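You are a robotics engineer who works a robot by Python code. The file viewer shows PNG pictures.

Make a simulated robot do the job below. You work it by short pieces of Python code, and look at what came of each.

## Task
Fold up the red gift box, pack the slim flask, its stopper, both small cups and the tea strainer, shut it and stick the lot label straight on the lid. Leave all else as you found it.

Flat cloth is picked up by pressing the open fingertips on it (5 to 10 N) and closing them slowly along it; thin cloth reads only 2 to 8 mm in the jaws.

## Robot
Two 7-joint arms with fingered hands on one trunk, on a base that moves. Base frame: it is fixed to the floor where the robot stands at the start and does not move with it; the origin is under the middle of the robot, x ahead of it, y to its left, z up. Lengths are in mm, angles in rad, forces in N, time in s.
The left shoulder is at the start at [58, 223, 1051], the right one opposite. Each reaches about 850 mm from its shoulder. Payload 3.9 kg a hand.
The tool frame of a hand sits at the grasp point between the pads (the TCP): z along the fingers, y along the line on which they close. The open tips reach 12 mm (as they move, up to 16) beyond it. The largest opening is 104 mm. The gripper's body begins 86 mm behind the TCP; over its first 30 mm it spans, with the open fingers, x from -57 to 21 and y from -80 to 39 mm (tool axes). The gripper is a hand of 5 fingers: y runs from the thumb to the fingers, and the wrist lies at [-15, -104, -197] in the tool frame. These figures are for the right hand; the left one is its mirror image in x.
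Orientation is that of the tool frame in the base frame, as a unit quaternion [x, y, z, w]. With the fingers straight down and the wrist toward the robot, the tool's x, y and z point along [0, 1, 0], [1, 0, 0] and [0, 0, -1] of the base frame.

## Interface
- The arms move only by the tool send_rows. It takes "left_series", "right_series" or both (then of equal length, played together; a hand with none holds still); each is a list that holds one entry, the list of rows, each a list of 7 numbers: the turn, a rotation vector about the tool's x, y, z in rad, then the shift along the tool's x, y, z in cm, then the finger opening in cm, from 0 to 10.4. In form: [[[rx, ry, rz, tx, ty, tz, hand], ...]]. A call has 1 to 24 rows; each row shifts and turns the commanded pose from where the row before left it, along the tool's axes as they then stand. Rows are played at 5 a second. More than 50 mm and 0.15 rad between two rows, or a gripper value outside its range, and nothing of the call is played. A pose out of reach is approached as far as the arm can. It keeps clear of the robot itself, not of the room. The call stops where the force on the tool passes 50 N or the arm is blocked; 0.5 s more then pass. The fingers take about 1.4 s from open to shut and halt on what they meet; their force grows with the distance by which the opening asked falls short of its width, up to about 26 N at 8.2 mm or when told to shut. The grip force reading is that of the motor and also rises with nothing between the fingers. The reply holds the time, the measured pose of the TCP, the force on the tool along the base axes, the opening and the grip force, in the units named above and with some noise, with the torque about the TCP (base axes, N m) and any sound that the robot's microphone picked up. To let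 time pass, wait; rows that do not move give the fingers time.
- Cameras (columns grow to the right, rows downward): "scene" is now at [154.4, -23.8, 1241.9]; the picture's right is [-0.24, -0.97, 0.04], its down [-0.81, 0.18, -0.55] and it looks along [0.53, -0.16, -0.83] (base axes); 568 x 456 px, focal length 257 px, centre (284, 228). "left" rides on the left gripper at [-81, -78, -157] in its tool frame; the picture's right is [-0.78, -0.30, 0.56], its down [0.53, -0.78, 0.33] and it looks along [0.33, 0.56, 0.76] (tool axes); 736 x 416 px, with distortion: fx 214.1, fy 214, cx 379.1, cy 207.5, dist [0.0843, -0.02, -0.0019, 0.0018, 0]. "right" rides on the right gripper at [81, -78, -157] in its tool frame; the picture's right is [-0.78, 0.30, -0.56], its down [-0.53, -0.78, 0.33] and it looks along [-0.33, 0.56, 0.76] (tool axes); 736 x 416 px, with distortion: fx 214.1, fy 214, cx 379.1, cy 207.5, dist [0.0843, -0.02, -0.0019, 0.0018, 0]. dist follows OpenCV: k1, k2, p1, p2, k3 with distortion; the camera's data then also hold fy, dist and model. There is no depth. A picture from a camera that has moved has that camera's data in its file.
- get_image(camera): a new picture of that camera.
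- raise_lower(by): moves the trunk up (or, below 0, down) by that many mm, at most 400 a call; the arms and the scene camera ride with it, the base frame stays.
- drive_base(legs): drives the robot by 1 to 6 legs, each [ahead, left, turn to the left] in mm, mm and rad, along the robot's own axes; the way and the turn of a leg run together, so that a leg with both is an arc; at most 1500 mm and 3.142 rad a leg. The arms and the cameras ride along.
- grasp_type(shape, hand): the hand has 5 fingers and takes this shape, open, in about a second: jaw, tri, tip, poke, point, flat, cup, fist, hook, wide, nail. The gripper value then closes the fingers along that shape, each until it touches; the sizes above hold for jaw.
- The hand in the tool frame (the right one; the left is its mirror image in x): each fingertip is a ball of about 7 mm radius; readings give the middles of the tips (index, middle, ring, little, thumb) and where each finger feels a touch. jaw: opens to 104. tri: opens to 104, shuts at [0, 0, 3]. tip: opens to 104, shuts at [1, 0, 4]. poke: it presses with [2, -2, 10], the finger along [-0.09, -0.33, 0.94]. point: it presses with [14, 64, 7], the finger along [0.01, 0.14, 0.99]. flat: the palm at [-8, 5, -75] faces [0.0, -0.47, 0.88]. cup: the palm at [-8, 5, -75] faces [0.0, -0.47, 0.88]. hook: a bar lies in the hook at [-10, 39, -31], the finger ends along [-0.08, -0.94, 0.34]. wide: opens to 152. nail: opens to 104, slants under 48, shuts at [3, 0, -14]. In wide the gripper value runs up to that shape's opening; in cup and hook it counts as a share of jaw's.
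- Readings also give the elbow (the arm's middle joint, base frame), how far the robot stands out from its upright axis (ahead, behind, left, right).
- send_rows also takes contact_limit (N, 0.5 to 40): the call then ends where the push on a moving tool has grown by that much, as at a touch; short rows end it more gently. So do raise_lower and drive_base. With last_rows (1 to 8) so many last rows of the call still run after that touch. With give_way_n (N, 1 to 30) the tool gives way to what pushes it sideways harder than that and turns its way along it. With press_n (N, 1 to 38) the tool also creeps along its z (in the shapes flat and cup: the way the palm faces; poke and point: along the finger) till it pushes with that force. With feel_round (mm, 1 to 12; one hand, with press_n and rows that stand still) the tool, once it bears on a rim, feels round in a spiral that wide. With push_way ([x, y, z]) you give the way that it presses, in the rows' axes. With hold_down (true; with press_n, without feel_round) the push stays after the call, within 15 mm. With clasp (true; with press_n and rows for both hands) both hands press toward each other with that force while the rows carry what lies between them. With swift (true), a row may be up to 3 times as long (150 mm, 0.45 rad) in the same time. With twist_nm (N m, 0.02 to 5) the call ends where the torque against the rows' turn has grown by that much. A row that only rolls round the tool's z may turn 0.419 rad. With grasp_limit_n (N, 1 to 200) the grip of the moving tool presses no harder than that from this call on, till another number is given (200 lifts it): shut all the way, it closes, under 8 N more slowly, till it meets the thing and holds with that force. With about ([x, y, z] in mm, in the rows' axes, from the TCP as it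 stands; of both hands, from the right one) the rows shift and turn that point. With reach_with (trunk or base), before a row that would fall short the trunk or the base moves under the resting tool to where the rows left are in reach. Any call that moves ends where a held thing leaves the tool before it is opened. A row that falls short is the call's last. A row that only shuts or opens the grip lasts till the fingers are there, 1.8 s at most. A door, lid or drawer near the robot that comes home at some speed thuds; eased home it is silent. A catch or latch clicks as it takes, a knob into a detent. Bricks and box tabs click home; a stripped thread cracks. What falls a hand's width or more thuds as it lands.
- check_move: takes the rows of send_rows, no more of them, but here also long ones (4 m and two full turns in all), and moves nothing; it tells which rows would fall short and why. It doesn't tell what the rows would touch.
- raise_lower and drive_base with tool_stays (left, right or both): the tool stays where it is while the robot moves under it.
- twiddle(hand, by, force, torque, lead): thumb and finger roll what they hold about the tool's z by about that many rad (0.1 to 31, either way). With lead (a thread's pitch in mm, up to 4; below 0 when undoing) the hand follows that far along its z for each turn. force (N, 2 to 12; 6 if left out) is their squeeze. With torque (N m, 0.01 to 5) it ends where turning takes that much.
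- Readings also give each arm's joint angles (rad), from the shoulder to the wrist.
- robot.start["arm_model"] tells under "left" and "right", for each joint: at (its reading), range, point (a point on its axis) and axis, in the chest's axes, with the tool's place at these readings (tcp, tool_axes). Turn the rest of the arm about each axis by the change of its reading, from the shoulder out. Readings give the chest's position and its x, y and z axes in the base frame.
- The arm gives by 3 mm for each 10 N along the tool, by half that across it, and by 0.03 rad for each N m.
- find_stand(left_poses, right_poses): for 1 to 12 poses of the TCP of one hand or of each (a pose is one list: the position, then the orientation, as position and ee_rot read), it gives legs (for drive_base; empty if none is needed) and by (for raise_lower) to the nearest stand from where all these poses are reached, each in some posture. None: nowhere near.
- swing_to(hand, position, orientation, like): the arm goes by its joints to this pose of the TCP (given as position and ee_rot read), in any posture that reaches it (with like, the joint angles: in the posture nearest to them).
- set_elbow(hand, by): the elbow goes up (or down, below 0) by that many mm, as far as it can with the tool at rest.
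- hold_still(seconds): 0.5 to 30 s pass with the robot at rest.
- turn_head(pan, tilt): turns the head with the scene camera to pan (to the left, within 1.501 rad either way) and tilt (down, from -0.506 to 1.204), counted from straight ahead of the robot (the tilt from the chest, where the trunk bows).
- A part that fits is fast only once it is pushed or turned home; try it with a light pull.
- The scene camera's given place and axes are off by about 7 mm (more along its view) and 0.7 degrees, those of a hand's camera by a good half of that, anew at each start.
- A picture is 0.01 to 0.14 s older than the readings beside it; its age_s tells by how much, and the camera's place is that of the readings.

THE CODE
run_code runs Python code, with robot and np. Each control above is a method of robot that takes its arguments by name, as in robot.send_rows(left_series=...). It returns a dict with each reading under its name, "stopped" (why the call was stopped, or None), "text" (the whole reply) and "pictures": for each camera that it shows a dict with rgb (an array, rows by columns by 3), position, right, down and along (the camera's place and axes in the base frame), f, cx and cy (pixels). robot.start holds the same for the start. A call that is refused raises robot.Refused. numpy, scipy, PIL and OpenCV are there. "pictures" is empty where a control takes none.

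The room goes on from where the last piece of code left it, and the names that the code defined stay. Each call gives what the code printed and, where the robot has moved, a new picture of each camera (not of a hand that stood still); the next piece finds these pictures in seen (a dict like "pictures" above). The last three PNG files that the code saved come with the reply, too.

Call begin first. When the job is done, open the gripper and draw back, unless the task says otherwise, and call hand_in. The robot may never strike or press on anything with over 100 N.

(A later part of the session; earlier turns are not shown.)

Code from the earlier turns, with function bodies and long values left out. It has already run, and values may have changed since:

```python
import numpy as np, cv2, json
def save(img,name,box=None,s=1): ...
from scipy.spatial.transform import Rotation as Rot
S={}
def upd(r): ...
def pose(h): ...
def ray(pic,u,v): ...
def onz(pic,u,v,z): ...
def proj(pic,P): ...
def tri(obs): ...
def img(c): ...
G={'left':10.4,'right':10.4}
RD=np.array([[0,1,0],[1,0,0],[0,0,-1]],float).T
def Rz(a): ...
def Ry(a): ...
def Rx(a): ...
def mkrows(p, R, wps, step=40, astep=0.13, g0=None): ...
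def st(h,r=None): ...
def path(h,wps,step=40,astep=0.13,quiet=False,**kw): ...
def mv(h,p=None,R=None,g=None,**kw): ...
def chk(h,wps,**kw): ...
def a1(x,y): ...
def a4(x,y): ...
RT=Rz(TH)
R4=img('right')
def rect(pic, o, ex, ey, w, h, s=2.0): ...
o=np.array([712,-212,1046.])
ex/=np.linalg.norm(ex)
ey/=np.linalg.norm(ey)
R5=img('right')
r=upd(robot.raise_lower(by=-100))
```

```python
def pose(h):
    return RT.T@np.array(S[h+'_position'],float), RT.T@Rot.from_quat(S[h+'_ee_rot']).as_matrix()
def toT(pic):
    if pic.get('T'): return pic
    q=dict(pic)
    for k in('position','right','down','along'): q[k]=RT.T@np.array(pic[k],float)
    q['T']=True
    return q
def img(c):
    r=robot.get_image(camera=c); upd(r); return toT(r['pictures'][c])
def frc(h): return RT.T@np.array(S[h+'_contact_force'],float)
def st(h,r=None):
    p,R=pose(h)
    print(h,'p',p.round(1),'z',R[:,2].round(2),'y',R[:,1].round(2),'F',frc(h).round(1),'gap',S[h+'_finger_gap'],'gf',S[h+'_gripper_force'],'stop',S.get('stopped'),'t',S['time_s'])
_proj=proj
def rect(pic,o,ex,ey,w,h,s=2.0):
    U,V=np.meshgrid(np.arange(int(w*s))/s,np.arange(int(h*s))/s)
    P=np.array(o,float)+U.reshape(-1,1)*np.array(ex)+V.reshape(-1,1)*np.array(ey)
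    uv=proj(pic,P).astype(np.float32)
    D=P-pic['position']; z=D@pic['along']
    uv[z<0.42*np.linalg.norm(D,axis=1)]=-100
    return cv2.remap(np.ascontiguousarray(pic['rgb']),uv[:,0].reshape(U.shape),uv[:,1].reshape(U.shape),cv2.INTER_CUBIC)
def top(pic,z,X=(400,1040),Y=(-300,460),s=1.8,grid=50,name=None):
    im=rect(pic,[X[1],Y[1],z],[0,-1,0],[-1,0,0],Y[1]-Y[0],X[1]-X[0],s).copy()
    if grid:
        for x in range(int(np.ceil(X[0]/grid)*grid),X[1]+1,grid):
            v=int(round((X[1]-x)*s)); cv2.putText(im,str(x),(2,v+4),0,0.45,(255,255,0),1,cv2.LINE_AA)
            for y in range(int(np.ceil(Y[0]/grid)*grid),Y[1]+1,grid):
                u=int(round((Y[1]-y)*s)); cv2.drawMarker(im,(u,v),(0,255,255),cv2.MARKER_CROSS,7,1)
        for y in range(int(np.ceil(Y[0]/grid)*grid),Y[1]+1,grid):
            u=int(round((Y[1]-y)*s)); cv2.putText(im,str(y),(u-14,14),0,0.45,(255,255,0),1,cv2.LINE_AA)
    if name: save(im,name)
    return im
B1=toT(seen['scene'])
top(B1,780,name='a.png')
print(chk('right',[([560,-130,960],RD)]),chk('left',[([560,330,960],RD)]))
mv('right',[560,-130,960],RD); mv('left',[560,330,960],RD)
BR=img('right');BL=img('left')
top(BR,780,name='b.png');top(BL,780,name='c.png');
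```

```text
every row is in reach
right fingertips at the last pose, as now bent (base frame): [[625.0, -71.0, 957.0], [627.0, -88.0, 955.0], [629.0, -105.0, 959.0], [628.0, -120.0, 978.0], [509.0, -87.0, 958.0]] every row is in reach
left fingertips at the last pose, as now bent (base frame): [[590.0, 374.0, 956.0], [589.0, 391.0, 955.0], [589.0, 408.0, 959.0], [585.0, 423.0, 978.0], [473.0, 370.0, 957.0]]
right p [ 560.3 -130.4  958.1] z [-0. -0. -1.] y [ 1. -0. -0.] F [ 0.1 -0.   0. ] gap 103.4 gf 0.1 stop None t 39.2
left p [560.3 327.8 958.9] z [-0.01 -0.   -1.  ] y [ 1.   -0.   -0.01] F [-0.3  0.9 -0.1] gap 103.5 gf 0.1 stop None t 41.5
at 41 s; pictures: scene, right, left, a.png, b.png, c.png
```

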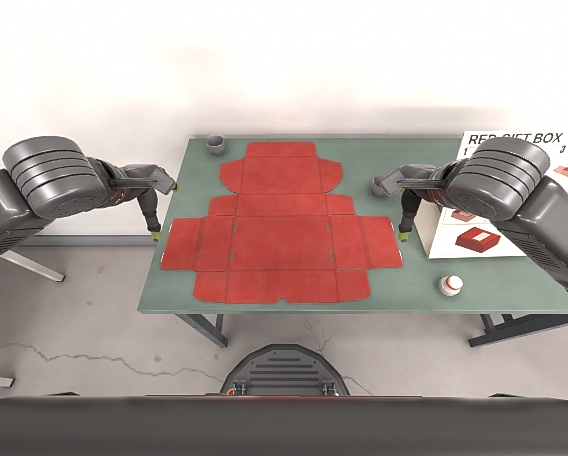

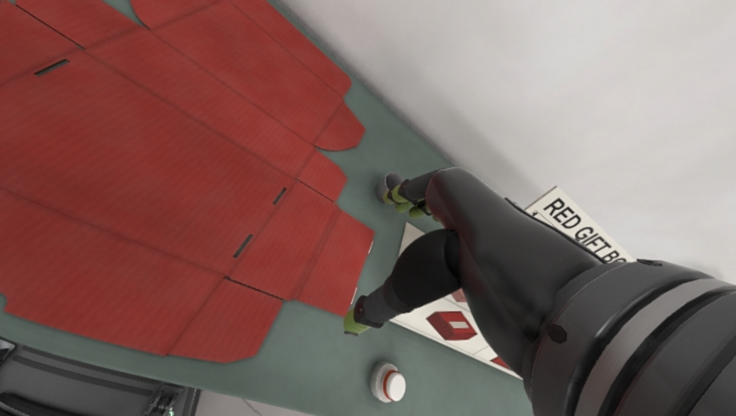

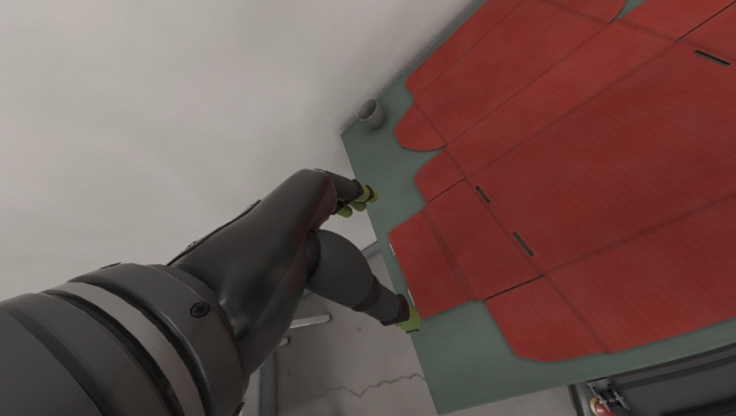

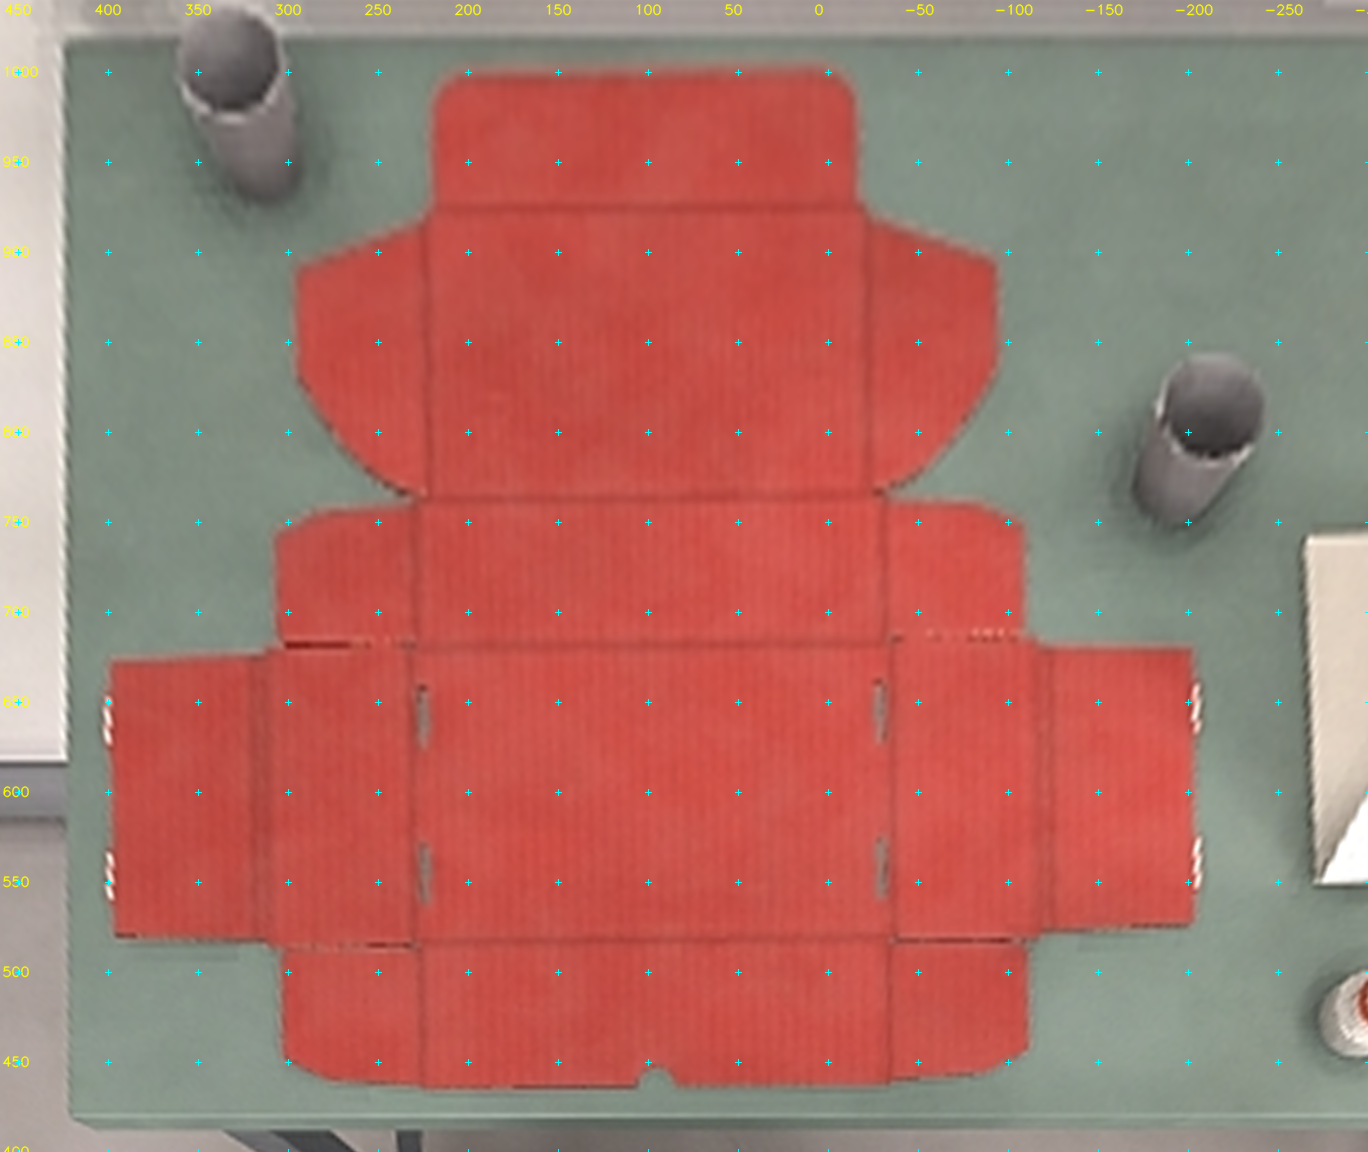

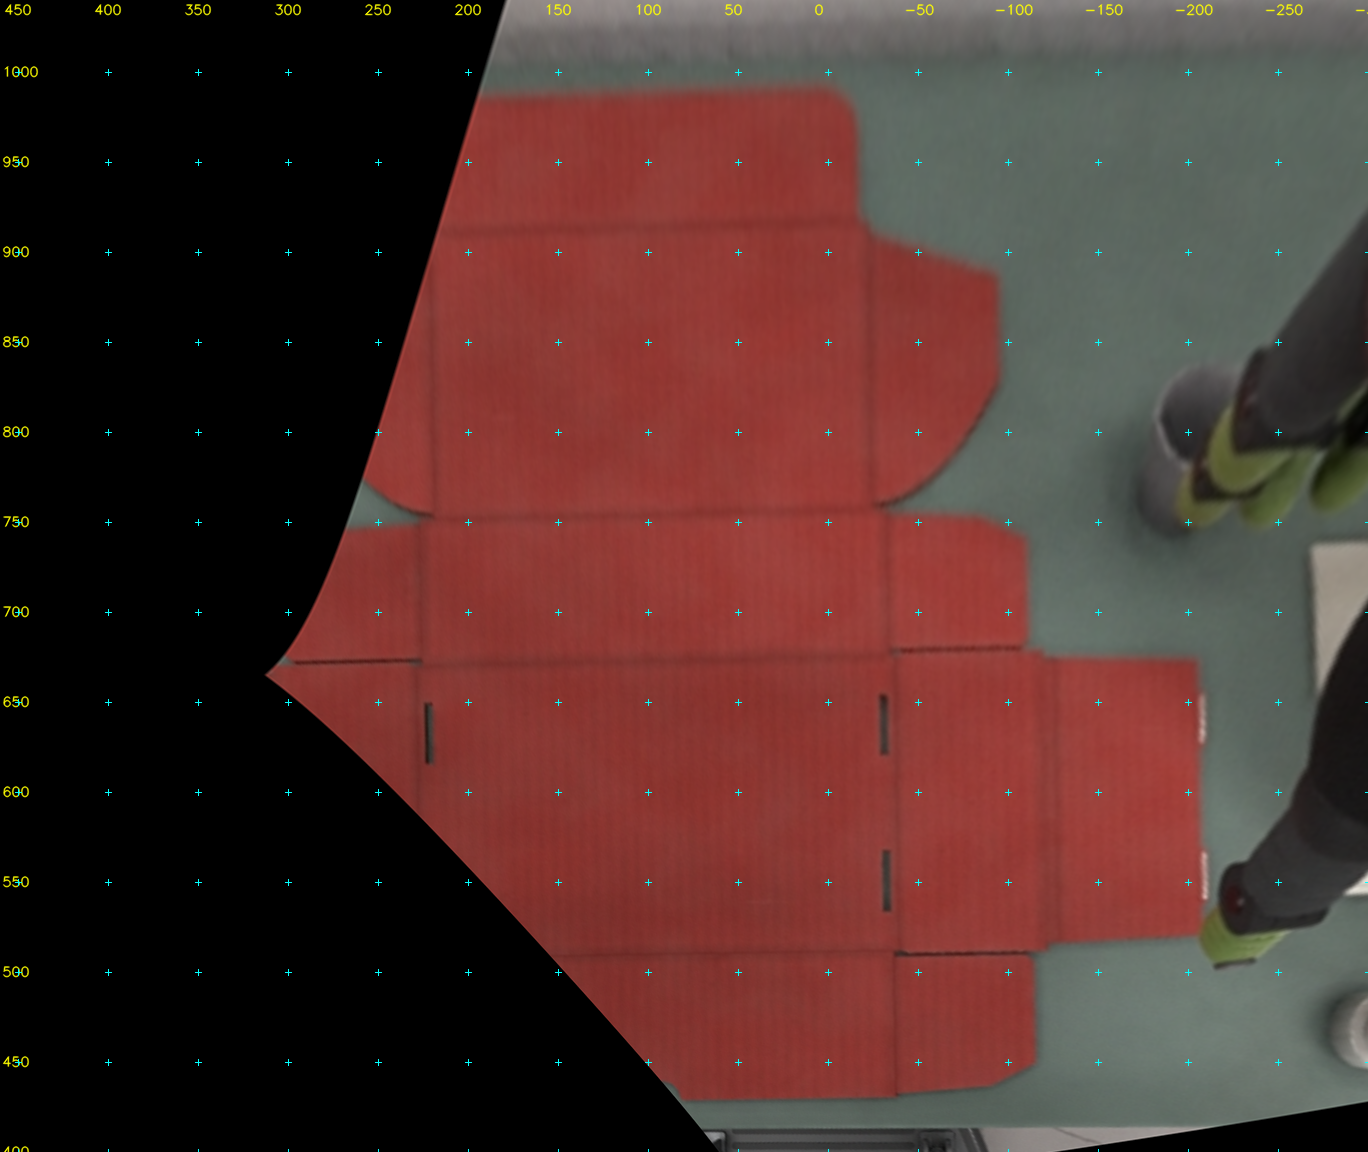

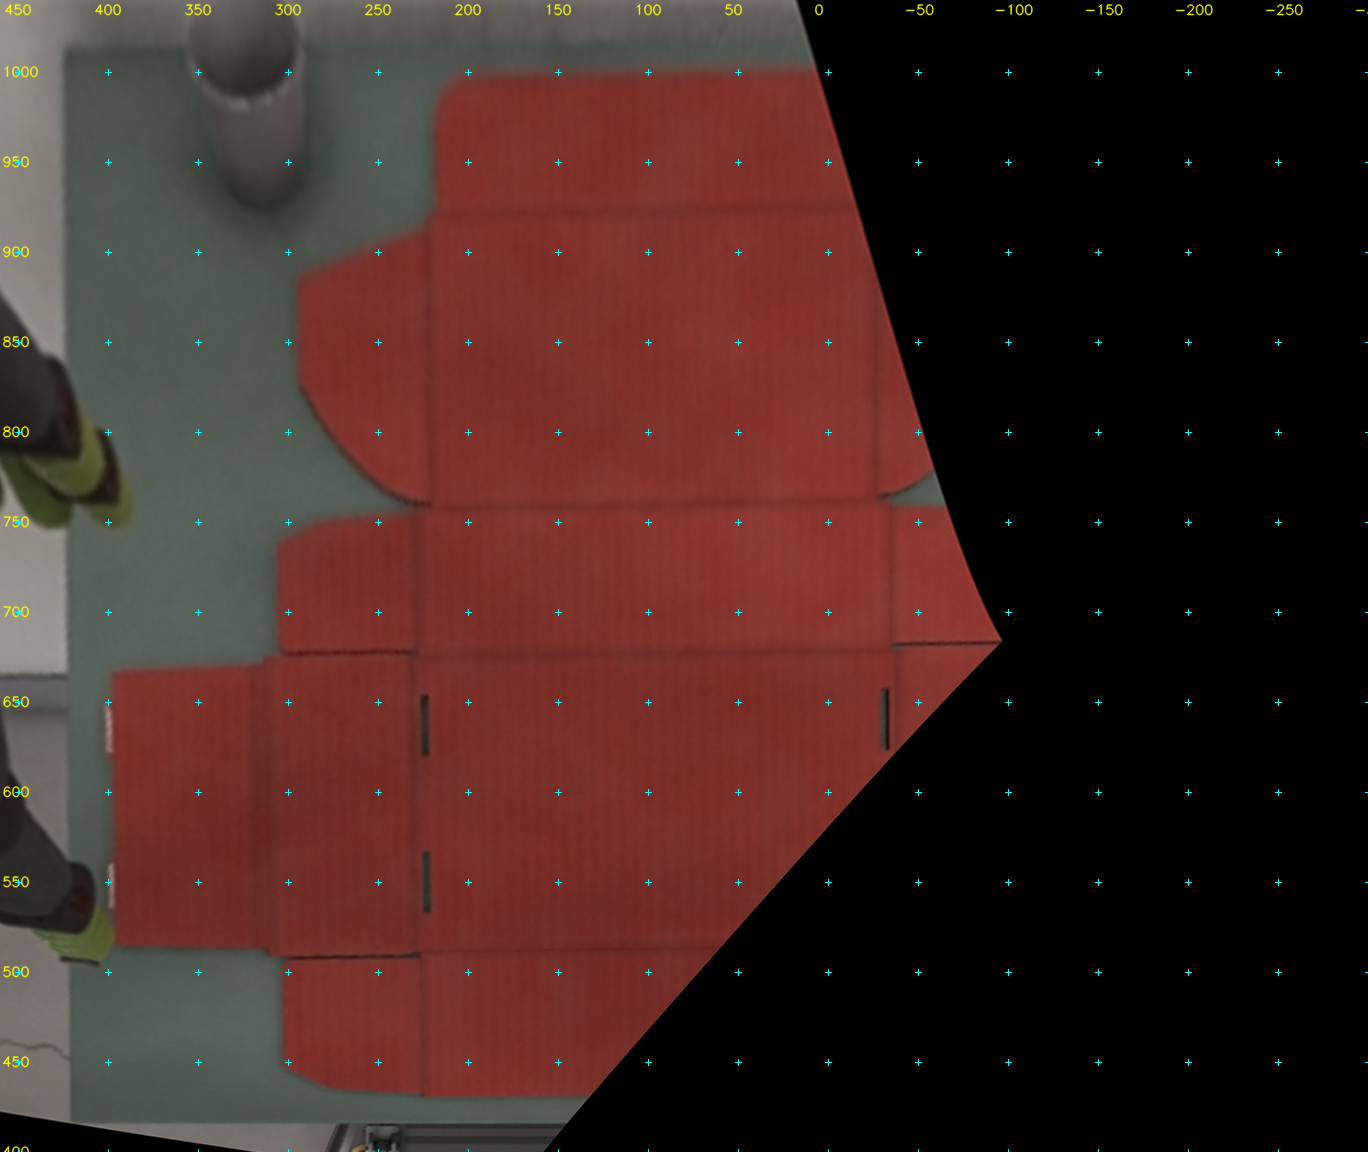

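```python
def shape(h,s):
    r=upd(robot.grasp_type(shape=s,hand=h)); G[h]=15.2 if s=='wide' else 10.4
    return r
def grip(h,g,n=1,**kw):
    G[h]=g
    return upd(robot.send_rows(**{h+'_series':[[[0,0,0,0,0,0,g]]*n]},**kw))
mv('right',[520,-40,980],RD); mv('left',[520,230,980],RD)
ims=[]
for s,gs in (('nail',(10.4,4.8,3,1.5,0)),('poke',(10.4,0)),('point',(10.4,)),('flat',(10.4,)),('hook',(10.4,)),('tip',(10.4,3,0)),('jaw',(10.4,6,3,1.5,0))):
    shape('right',s)
    for g in gs:
        if g!=10.4: grip('right',g)
        print(s,g,S['right_finger_gap'],S['right_fingertips'])
        if (s,g) in (('nail',3),('poke',10.4),('point',10.4),('flat',10.4),('hook',10.4),('jaw',0)):
            a=img('left'); ims.append(a['rgb'][0:300,436:736])
save(np.vstack([np.hstack(ims[:3]),np.hstack(ims[3:])]),'a.png',None,1.7)
```

```text
right p [519.  -37.5 978.8] z [ 0. -0. -1.] y [1.   0.01 0.  ] F [ 0.8 -0.3  0.2] gap 103.4 gf 0.0 stop None t 43.3
left p [522.8 231.4 978.5] z [-0. -0. -1.] y [ 1. -0. -0.] F [-0.  -0.2  0.6] gap 103.5 gf 0.1 stop None t 44.6
nail 10.4 98.0 [[-0.1, 58.6, 2.2], [-9.1, -4.0, -42.5], [-25.2, -6.3, -52.7], [-36.1, -8.8, -54.9], [-0.6, -59.0, 1.8]]
nail 4.8 48.0 [[1.6, 30.5, -14.6], [-8.7, -4.0, -46.6], [-25.5, -7.1, -54.3], [-37.2, -7.9, -62.0], [0.0, -31.7, -14.4]]
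nail 3 31.0 [[2.1, 23.1, -13.8], [-8.7, -4.0, -46.6], [-25.5, -7.1, -54.3], [-35.6, -8.3, -62.5], [2.4, -23.2, -15.0]]
nail 1.5 14.2 [[2.5, 14.1, -13.0], [-8.7, -4.0, -46.6], [-25.1, -7.3, -56.2], [-35.6, -8.3, -62.5], [3.2, -14.9, -15.6]]
nail 0 0.0 [[3.3, 4.3, -13.0], [-8.7, -4.0, -46.6], [-24.4, -6.3, -55.9], [-36.5, -7.5, -62.7], [3.4, -6.6, -14.6]]
poke 10.4 0.0 [[0.5, 6.6, 5.4], [-8.2, -3.3, -41.8], [-25.6, -8.1, -49.7], [-37.7, -8.3, -55.6], [11.8, 0.8, -37.7]]
poke 0 0.0 [[1.6, 1.6, 4.1], [-8.8, -4.5, -48.1], [-25.3, -7.3, -56.3], [-38.4, -8.8, -62.0], [5.6, -2.1, -40.6]]
point 10.4 0.0 [[12.3, 60.1, 1.6], [-8.8, -7.6, -52.5], [-25.6, -9.9, -59.6], [-36.6, -10.1, -61.1], [18.9, 33.1, -27.7]]
flat 10.4 0.0 [[11.9, 91.4, -19.4], [-9.9, 97.6, -11.7], [-32.5, 92.1, -18.7], [-55.7, 64.4, -27.3], [40.2, 56.2, -47.5]]
hook 10.4 40.1 [[8.3, 34.0, -16.1], [-10.2, 38.6, -9.8], [-28.2, 37.2, -13.5], [-47.4, 26.8, -26.8], [48.8, 49.2, -41.4]]
tip 10.4 92.0 [[0.2, 57.7, 2.5], [-9.3, -2.8, -44.7], [-26.0, -6.6, -50.9], [-37.7, -8.0, -57.9], [8.6, -53.7, 3.2]]
tip 3 30.8 [[0.2, 22.3, 4.4], [-9.1, -3.5, -46.7], [-24.9, -6.7, -55.2], [-36.6, -8.0, -61.7], [0.8, -23.7, 3.6]]
tip 0 0.0 [[2.1, 1.8, 3.0], [-8.7, -3.7, -47.2], [-24.5, -7.4, -55.2], [-35.6, -7.9, -63.1], [-0.1, -8.0, 3.1]]
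jaw 10.4 97.5 [[4.7, 51.6, 4.1], [-11.1, 57.1, 4.1], [-29.4, 54.8, 1.1], [-43.5, 46.9, -14.6], [0.2, -52.1, 4.2]]
jaw 6 60.1 [[6.3, 37.3, 4.0], [-10.4, 36.6, 3.7], [-28.1, 37.7, -0.7], [-41.8, 39.9, -12.5], [0.0, -36.6, 2.9]]
jaw 3 29.2 [[6.4, 21.6, 4.2], [-10.7, 22.2, 4.1], [-28.2, 22.6, -0.1], [-42.4, 24.3, -12.1], [0.2, -23.1, 2.7]]
jaw 1.5 16.9 [[6.1, 13.5, 3.1], [-11.2, 15.4, 3.6], [-27.6, 15.1, -0.2], [-42.9, 16.4, -12.4], [1.4, -11.0, 2.0]]
jaw 0 0.1 [[8.8, 2.9, 4.3], [-11.1, 2.1, 2.8], [-28.1, 4.5, 1.3], [-43.0, 5.1, -12.5], [0.1, -0.5, 1.1]]
at 68 s; pictures: scene, right, left, a.png
```

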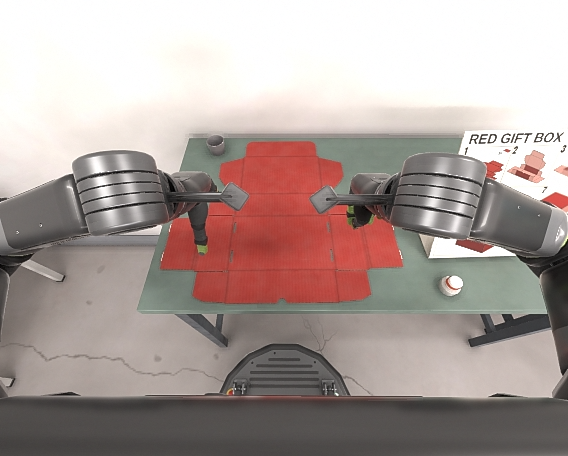

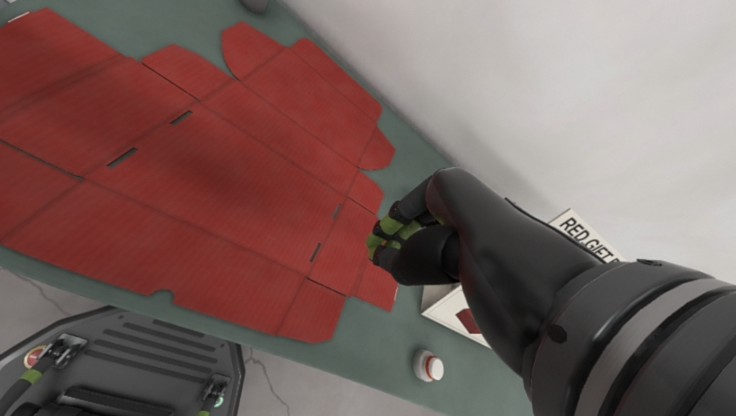

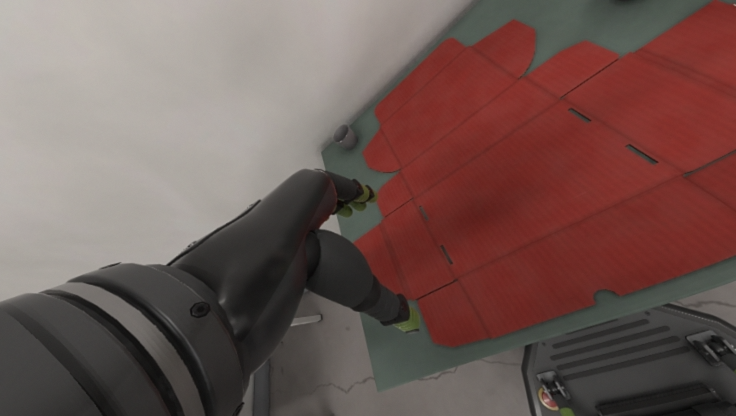

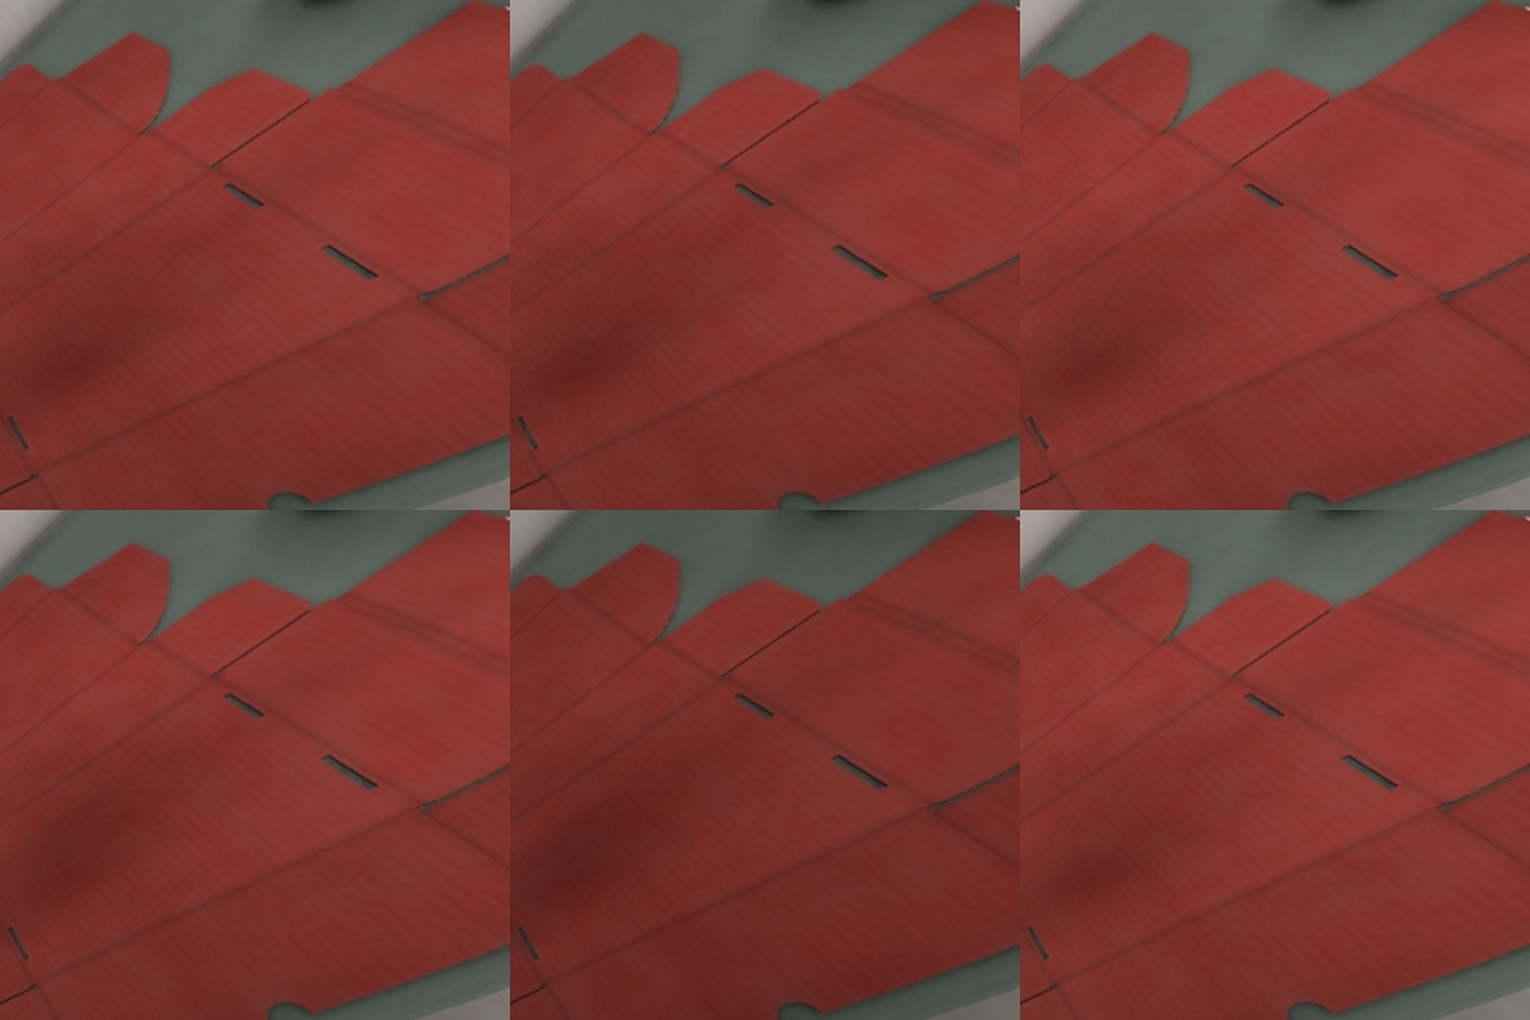

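```python
def frame(z,y):
    z=np.array(z,float);z/=np.linalg.norm(z);y=np.array(y,float);y-=z*(y@z);y/=np.linalg.norm(y)
    return np.stack([np.cross(y,z),y,z],1)
mv('left',[480,400,1000],RD)
print(B1['position'])
Rs=frame([0,1,0],[0.8,0,0.6])
print(chk('right',[([450,130,1190],Rs)]))
```

```text
left p [522.8 231.1 978.3] z [ 0.    0.01 -1.  ] y [1. 0. 0.] F [0.2 1.3 0.3] gap 103.5 gf 0.0 stop None t 69.5
[ 255.692   90.466 1362.   ]
right hand would fall short: row 1, 2 (row 1: joint 4, 6 at its end (1 is at the shoulder); short by 140.0 mm and 0.838 rad; the last pose is in reach with the trunk moved by 100.0 mm; with reach_with the robot looks for a place from which the rows are in reach)
right fingertips at the last pose, as now bent (base frame): [[433.0, 168.0, 1200.0], [446.0, 169.0, 1186.0], [457.0, 168.0, 1173.0], [467.0, 156.0, 1162.0], [442.0, 164.0, 1197.0]]
at 70 s; pictures: scene
```

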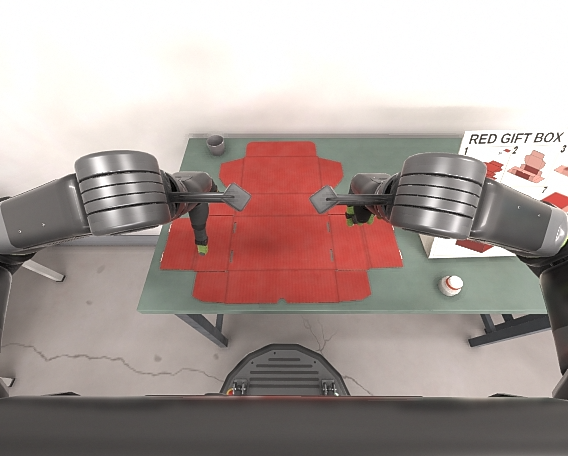

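```python
print(S['left_joint angles'],S['right_joint angles'],S['left_elbow'],S['right_elbow'])
print(chk('left',[([480,400,1000],RD)]))
AM=robot.start['arm_model']
def chest():
    return RT.T@np.array(S['chest position'],float), RT.T@np.array(S['chest axes'],float).T
def fk(h,q,ch=None):
    m=AM[h]; Rm=np.eye(3); t=np.zeros(3); pts=[];axs=[]
    for i in range(7):
        a=np.array(m['axis'][i]);a/=np.linalg.norm(a);p=np.array(m['point'][i])
        pts.append(Rm@p+t);axs.append(Rm@a)
        Ri=Rot.from_rotvec(a*(q[i]-m['at'][i])).as_matrix()
        t=t+Rm@(p-Ri@p); Rm=Rm@Ri
    P=Rm@np.array(m['tcp'])+t; R=Rm@np.array(m['tool_axes']).T
    c,Rc=ch if ch is not None else chest()
    return c+Rc@P,Rc@R,np.array([c+Rc@x for x in pts]),np.array([Rc@x for x in axs])
for h in('left','right'):
    P,R,pts,axs=fk(h,S[h+'_joint angles']);print(P,pose(h)[0]);print(R.round(2));print(pts.round(0));print(axs.round(2))
```

```text
[1.096, 0.735, -1.0, 2.512, 0.799, -1.957, 1.365] [1.059, 0.67, -0.969, 2.512, 0.766, -2.012, 1.353] [372.9, 554.0, 1058.3] [451.6, -286.2, 1041.3]
left hand would fall short: row 1 (row 1: joint 4 at its end (1 is at the shoulder); short by 176.0 mm and 0.0 rad; the last pose is in reach with the trunk moved by -150.0 mm; with reach_with the robot looks for a place from which the rows are in reach)
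left fingertips at the last pose, as now bent (base frame): [[502.0, 436.0, 998.0], [501.0, 453.0, 997.0], [501.0, 470.0, 1001.0], [497.0, 485.0, 1020.0], [385.0, 433.0, 999.0]]
[521.077 231.205 978.346] [522.837 231.148 978.3  ]
[[-0.  1.  0.]
 [ 1.  0.  0.]
 [ 0.  0. -1.]]
[[ 193.  246. 1169.]
 [ 193.  315. 1169.]
 [ 256.  381. 1133.]
 [ 420.  522. 1052.]
 [ 432.  432. 1091.]
 [ 416.  245. 1175.]
 [ 450.  246. 1132.]]
[[-0.   -1.    0.  ]
 [ 0.49  0.    0.87]
 [-0.65 -0.67  0.37]
 [-0.1  -0.4  -0.91]
 [ 0.08  0.91 -0.41]
 [-0.78 -0.2  -0.59]
 [-0.6  -0.    0.8 ]]
[518.016 -36.223 979.615] [519.367 -37.709 978.   ]
[[-0.01  1.    0.  ]
 [ 1.    0.01 -0.  ]
 [-0.    0.   -1.  ]]
[[ 193.  -61. 1170.]
 [ 193. -131. 1170.]
 [ 258. -192. 1130.]
 [ 426. -322. 1040.]
 [ 435. -233. 1083.]
 [ 413.  -51. 1177.]
 [ 446.  -51. 1133.]]
[[-0.   -1.    0.  ]
 [-0.53 -0.   -0.85]
 [ 0.67 -0.62 -0.41]
 [ 0.13 -0.44  0.89]
 [-0.11  0.88  0.46]
 [ 0.78 -0.21  0.59]
 [ 0.6   0.   -0.8 ]]
at 70 s; pictures: scene
```

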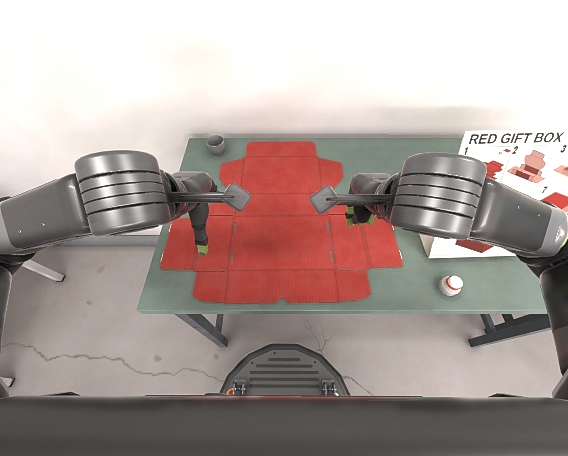

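```python
from scipy.optimize import least_squares
def ik(h,P,R,q0=None,ch=None,tries=1,margin=0.03):
    rng=np.array(AM[h]['range']);lo=rng[:,0]+margin;hi=rng[:,1]-margin
    ch=ch if ch is not None else chest()
    q0=np.array(S[h+'_joint angles'] if q0 is None else q0)
    out=[]
    for t in range(tries):
        qs=np.clip(q0 if t==0 else np.random.uniform(lo,hi),lo+1e-3,hi-1e-3)
        def f(q):
            p,r,_,_=fk(h,q,ch)
            return np.r_[(p-P)/100,Rot.from_matrix(r@R.T).as_rotvec()*2,0.01*(q-qs)]
        s=least_squares(f,qs,bounds=(lo,hi),max_nfev=60)
        e=np.linalg.norm(s.fun[:6]); out.append((e,s.x))
    out.sort(key=lambda a:a[0]>0.02)
    return out[0] if tries==1 else out
# hands out a little, then trunk up
mv('right',[560,-40,960],RD); mv('left',[560,230,960],RD)
r=upd(robot.raise_lower(by=90)); print(S['chest position'],S['trunk travel left (down, up)'])
mv('left',[520,420,1000],RD)
for P in ([520,130,1190],[480,130,1220],[450,130,1250]):
    Rs=frame([0,1,0],[0.8,0,0.6])
    e,q=ik('right',np.array(P),Rs);print(P,e,q); print(chk('right',[(P,Rs)]).split('\n')[0])
```

```text
right p [558.9 -42.6 961.5] z [-0. -0. -1.] y [ 1. -0. -0.] F [-0.3 -0.5  0.1] gap 0.1 gf 26.1 stop None t 70.5
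left p [558.5 229.4 959.9] z [ 0.  0. -1.] y [ 1. -0.  0.] F [-0.1  0.2  0.1] gap 103.5 gf 0.1 stop None t 71.4
[134.8, 101.4, 1261.2] [-376.0, 15.0]
left p [ 519.7  419.6 1001.2] z [ 0.  0. -1.] y [ 1.   -0.01  0.  ] F [-0.1  0.2  0.3] gap 103.5 gf 0.1 stop None t 74.7
[520, 130, 1190] 0.000199039545889661 [ 0.346  0.597 -0.733  2.249  0.658 -0.048  1.119]
every row is in reach
[480, 130, 1220] 0.00018385137590379717 [ 0.23   0.51  -0.612  2.421  0.686 -0.248  1.039]
right hand would fall short: row 1, 2 (row 1: joint 4 at its end (1 is at the shoulder); short by 50.0 mm and 0.332 rad; another posture of the arm reaches the last pose; with reach_with the robot looks for a place from which the rows are in reach)
[450, 130, 1250] 0.14451309726444073 [ 0.106  0.243 -0.423  2.483  1.057 -0.53   0.588]
right hand would fall short: row 1, 2 (row 1: joint 4 at its end (1 is at the shoulder); short by 71.0 mm and 0.419 rad; the last pose is in reach with the trunk moved by -300.0 mm; with reach_with the robot looks for a place from which the rows are in reach)
at 75 s; pictures: scene, right, left
```

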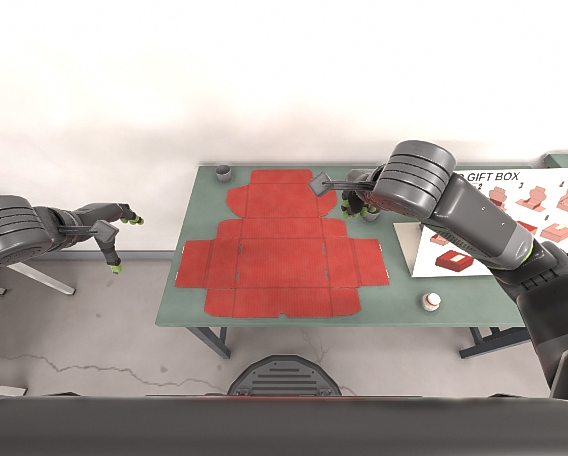

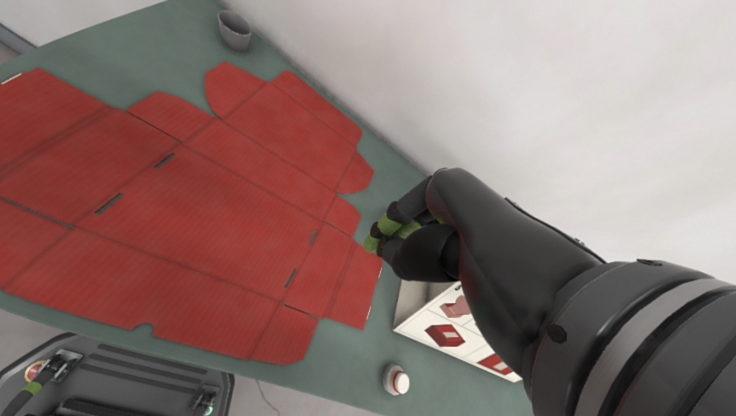

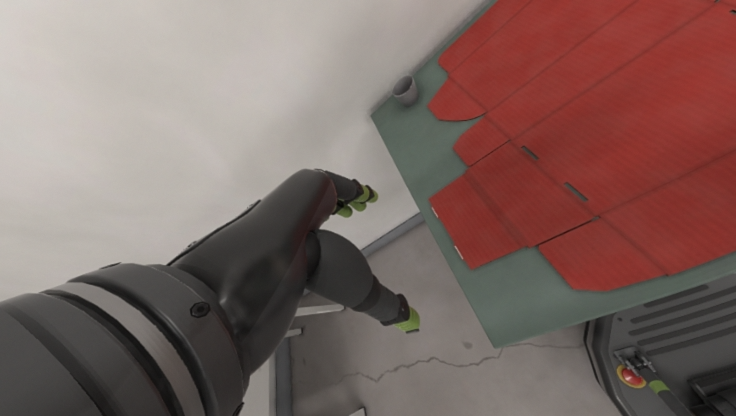

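```python
mv('right',[520,130,1190],Rs)
ims=[]
def prof(h,cam='scene'):
    a=img(cam);p,R=pose(h)
    s=2.2
    im=rect(a,p+R@np.array([0,-120,-160]),R[:,1],R[:,2],230,190,s).copy()
    for y in range(-100,101,20):
        for z in range(-140,21,20):
            cv2.drawMarker(im,(int((y+120)*s),int((z+160)*s)),(0,255,255) if (y,z)!=(0,0) else (255,255,0),cv2.MARKER_CROSS,4 if (y,z)!=(0,0) else 10,1)
    return im
own=[]
for s,g in (('jaw',10.4),('jaw',0),('nail',4.0),('poke',0),('point',10.4),('flat',10.4)):
    shape('right',s)
    if g!=10.4: grip('right',g)
    ims.append(prof('right'))
    if s in('nail','poke'): own.append(img('right')['rgb'][150:350,300:500])
save(np.vstack([np.hstack(ims[:3]),np.hstack(ims[3:])]),'a.png')
save(np.hstack(own),'b.png',None,3.5)
```

```text
right p [ 522.5  130.  1191.5] z [-0.  1. -0.] y [0.8 0.  0.6] F [ 0.3 -0.  -0.1] gap 0.1 gf 26.0 stop None t 78.6
at 93 s; pictures: scene, right, a.png, b.png
```

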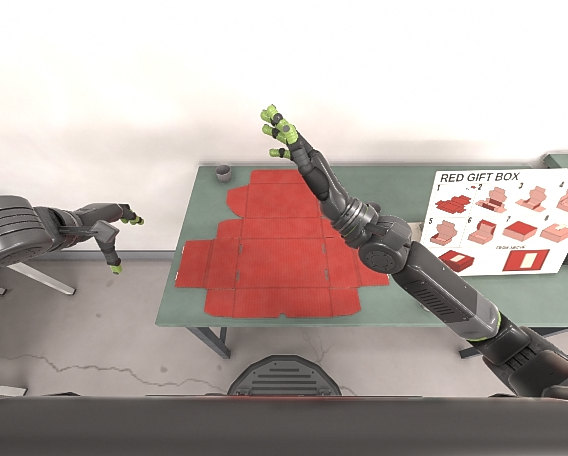

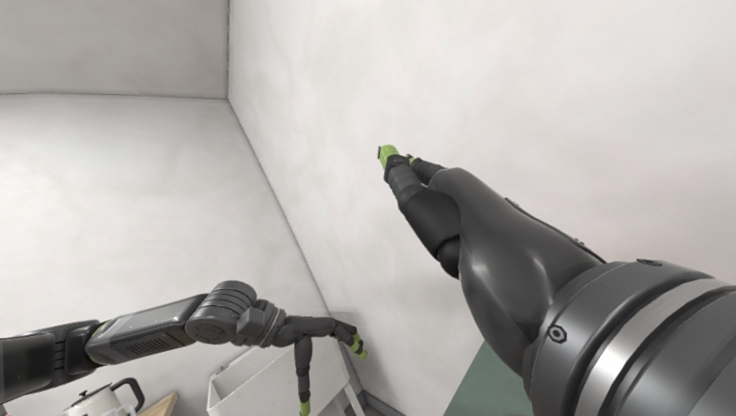

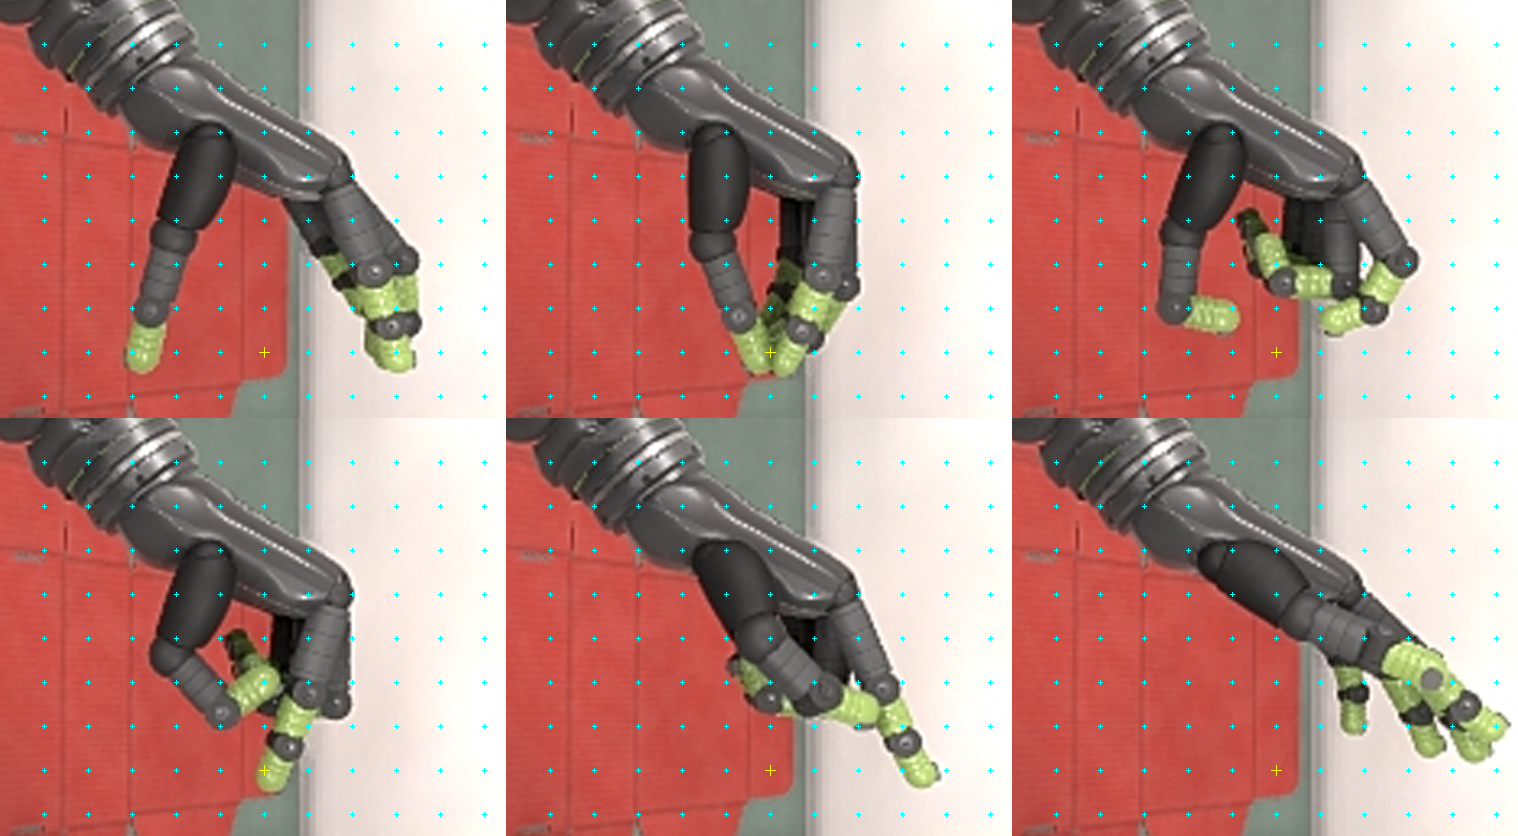

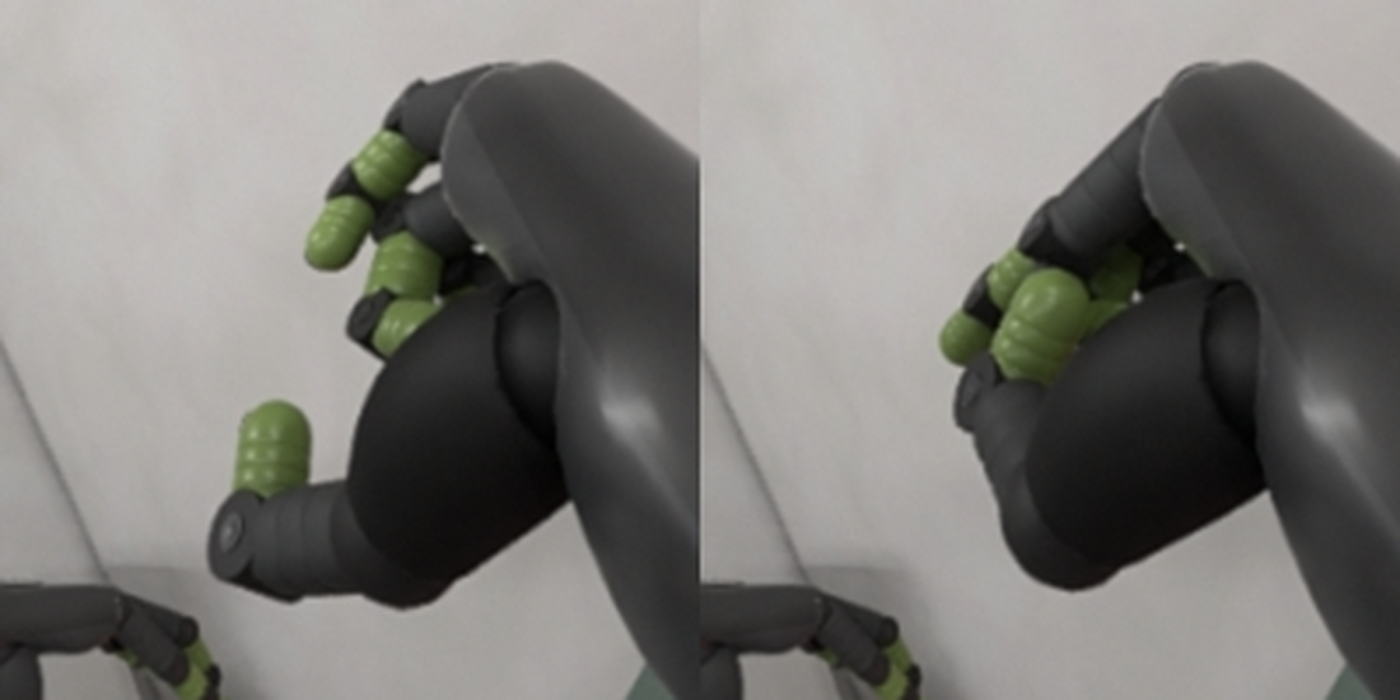

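```python
shape('right','jaw')
path('right',[([540,-100,1080],RD)])
shape('left','poke'); grip('left',0)
def tips(h):
    p,R=pose(h); return p+np.array(S[h+'_fingertips'])@R.T
def touch(h,d,lim=2.0,step=4,**kw):
    p,R=pose(h)
    r=path(h,[(p+np.array(d,float),R)],step=step,contact_limit=lim,quiet=True,**kw)
    st(h); return r
def still(t=0.6):
    r=upd(robot.hold_still(seconds=t)); return r
path('left',[([470,360,900],RD),([470,360,805],RD)])
r=touch('left',[0,0,-25],step=2); print(r['text']); print(tips('left')[0])
path('left',[([470,360,815],RD),([600,170,815],RD),([600,170,802],RD)])
r=touch('left',[0,0,-25],step=2); print(tips('left')[0])
```

```text
right p [ 532.8   13.4 1134.2] z [ 0.12  0.71 -0.7 ] y [0.94 0.14 0.31] F [0.2 0.2 0.4] gap 102.7 gf 0.0 stop None t 95.6
left p [472.7 359.7 804.4] z [ 0. -0. -1.] y [1.   0.01 0.  ] F [ 0.4 -0.   0.4] gap 0.0 gf 0.1 stop None t 100.3
left p [472.  360.4 790.3] z [-0. -0. -1.] y [ 1.    0.01 -0.  ] F [-0.3 -0.1  0. ] gap 0.0 gf 0.0 stop stopped in row 10 (left hand): the force on the tool changed by as much as was asked; the commanded pose now lies on the row's line, as far along as the tool got t 102.7
time_s: 102.7
left_position: [440.1, 398.7, 790.3]
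left_ee_rot: [0.674, 0.739, -0.001, 0.001]
left_contact_force: [-0.3, -0.1, 0.0]
left_ft_torque: [-0.04, -0.02, 0.01]
left_finger_gap: 0.0
left_gripper_force: 0.0
left_shape: poke
left_fingertips: [[-2.3, -0.6, 3.4], [8.2, -2.1, -46.3], [24.6, -7.2, -55.8], [38.3, -9.0, -62.1], [-4.9, -2.6, -40.8]]
left_joint angles: [0.0, 1.098, -0.853, 2.149, 0.014, -0.953, 1.267]
left_elbow: [143.9, 613.8, 1100.2]
right_position: [529.6, 58.2, 1134.3]
right_ee_rot: [0.527, 0.755, 0.338, -0.192]
right_contact_force: [0.1, 0.5, 0.3]
right_ft_torque: [-0.02, 0.03, 0.02]
right_finger_gap: 102.7
right_gripper_force: 0.1
right_shape: jaw
right_fingertips: [[6.6, 57.1, 2.1], [-11.3, 60.2, 3.7], [-27.5, 59.8, -0.2], [-42.9, 54.2, -16.1], [-0.3, -59.0, 2.2]]
right_joint angles: [0.456, 0.883, -0.429, 2.508, 0.846, -1.004, 1.162]
right_elbow: [322.7, -354.0, 1077.0]
left joints allow a turn about the tool's z of: [0.698, -1.92]
trunk travel left (down, up): [-375.0, 16.0]
robot x, y, heading: [163.5, 107.2, 0.084]
stands out: [437.0, 315.0, 585.0, 545.0]
chest position: [132.9, 102.1, 1260.7]
chest axes: [[0.9965, 0.0839, -0.0011], [-0.0839, 0.9965, -0.0004], [0.0011, 0.0004, 1.0]]
head pan, tilt: [0.0, 0.949]
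stopped in row 10 (left hand): the force on the tool changed by as much as was asked; the commanded pose now lies on the row's line, as far along as the tool got
[471.418 358.055 786.907]
left p [599.4 170.3 802.2] z [-0.  0. -1.] y [ 1. -0. -0.] F [-0.  -0.5  0.7] gap 0.0 gf 0.0 stop None t 105.5
left p [601.5 169.4 794.4] z [-0.  0. -1.] y [ 1. -0. -0.] F [-1.   0.3  0.5] gap 0.0 gf 0.1 stop stopped in row 6 (left hand): the force on the tool changed by as much as was asked; the commanded pose now lies on the row's line, as far along as the tool got t 107.3
[600.931 167.143 790.991]
at 107 s; pictures: scene, right, left
```

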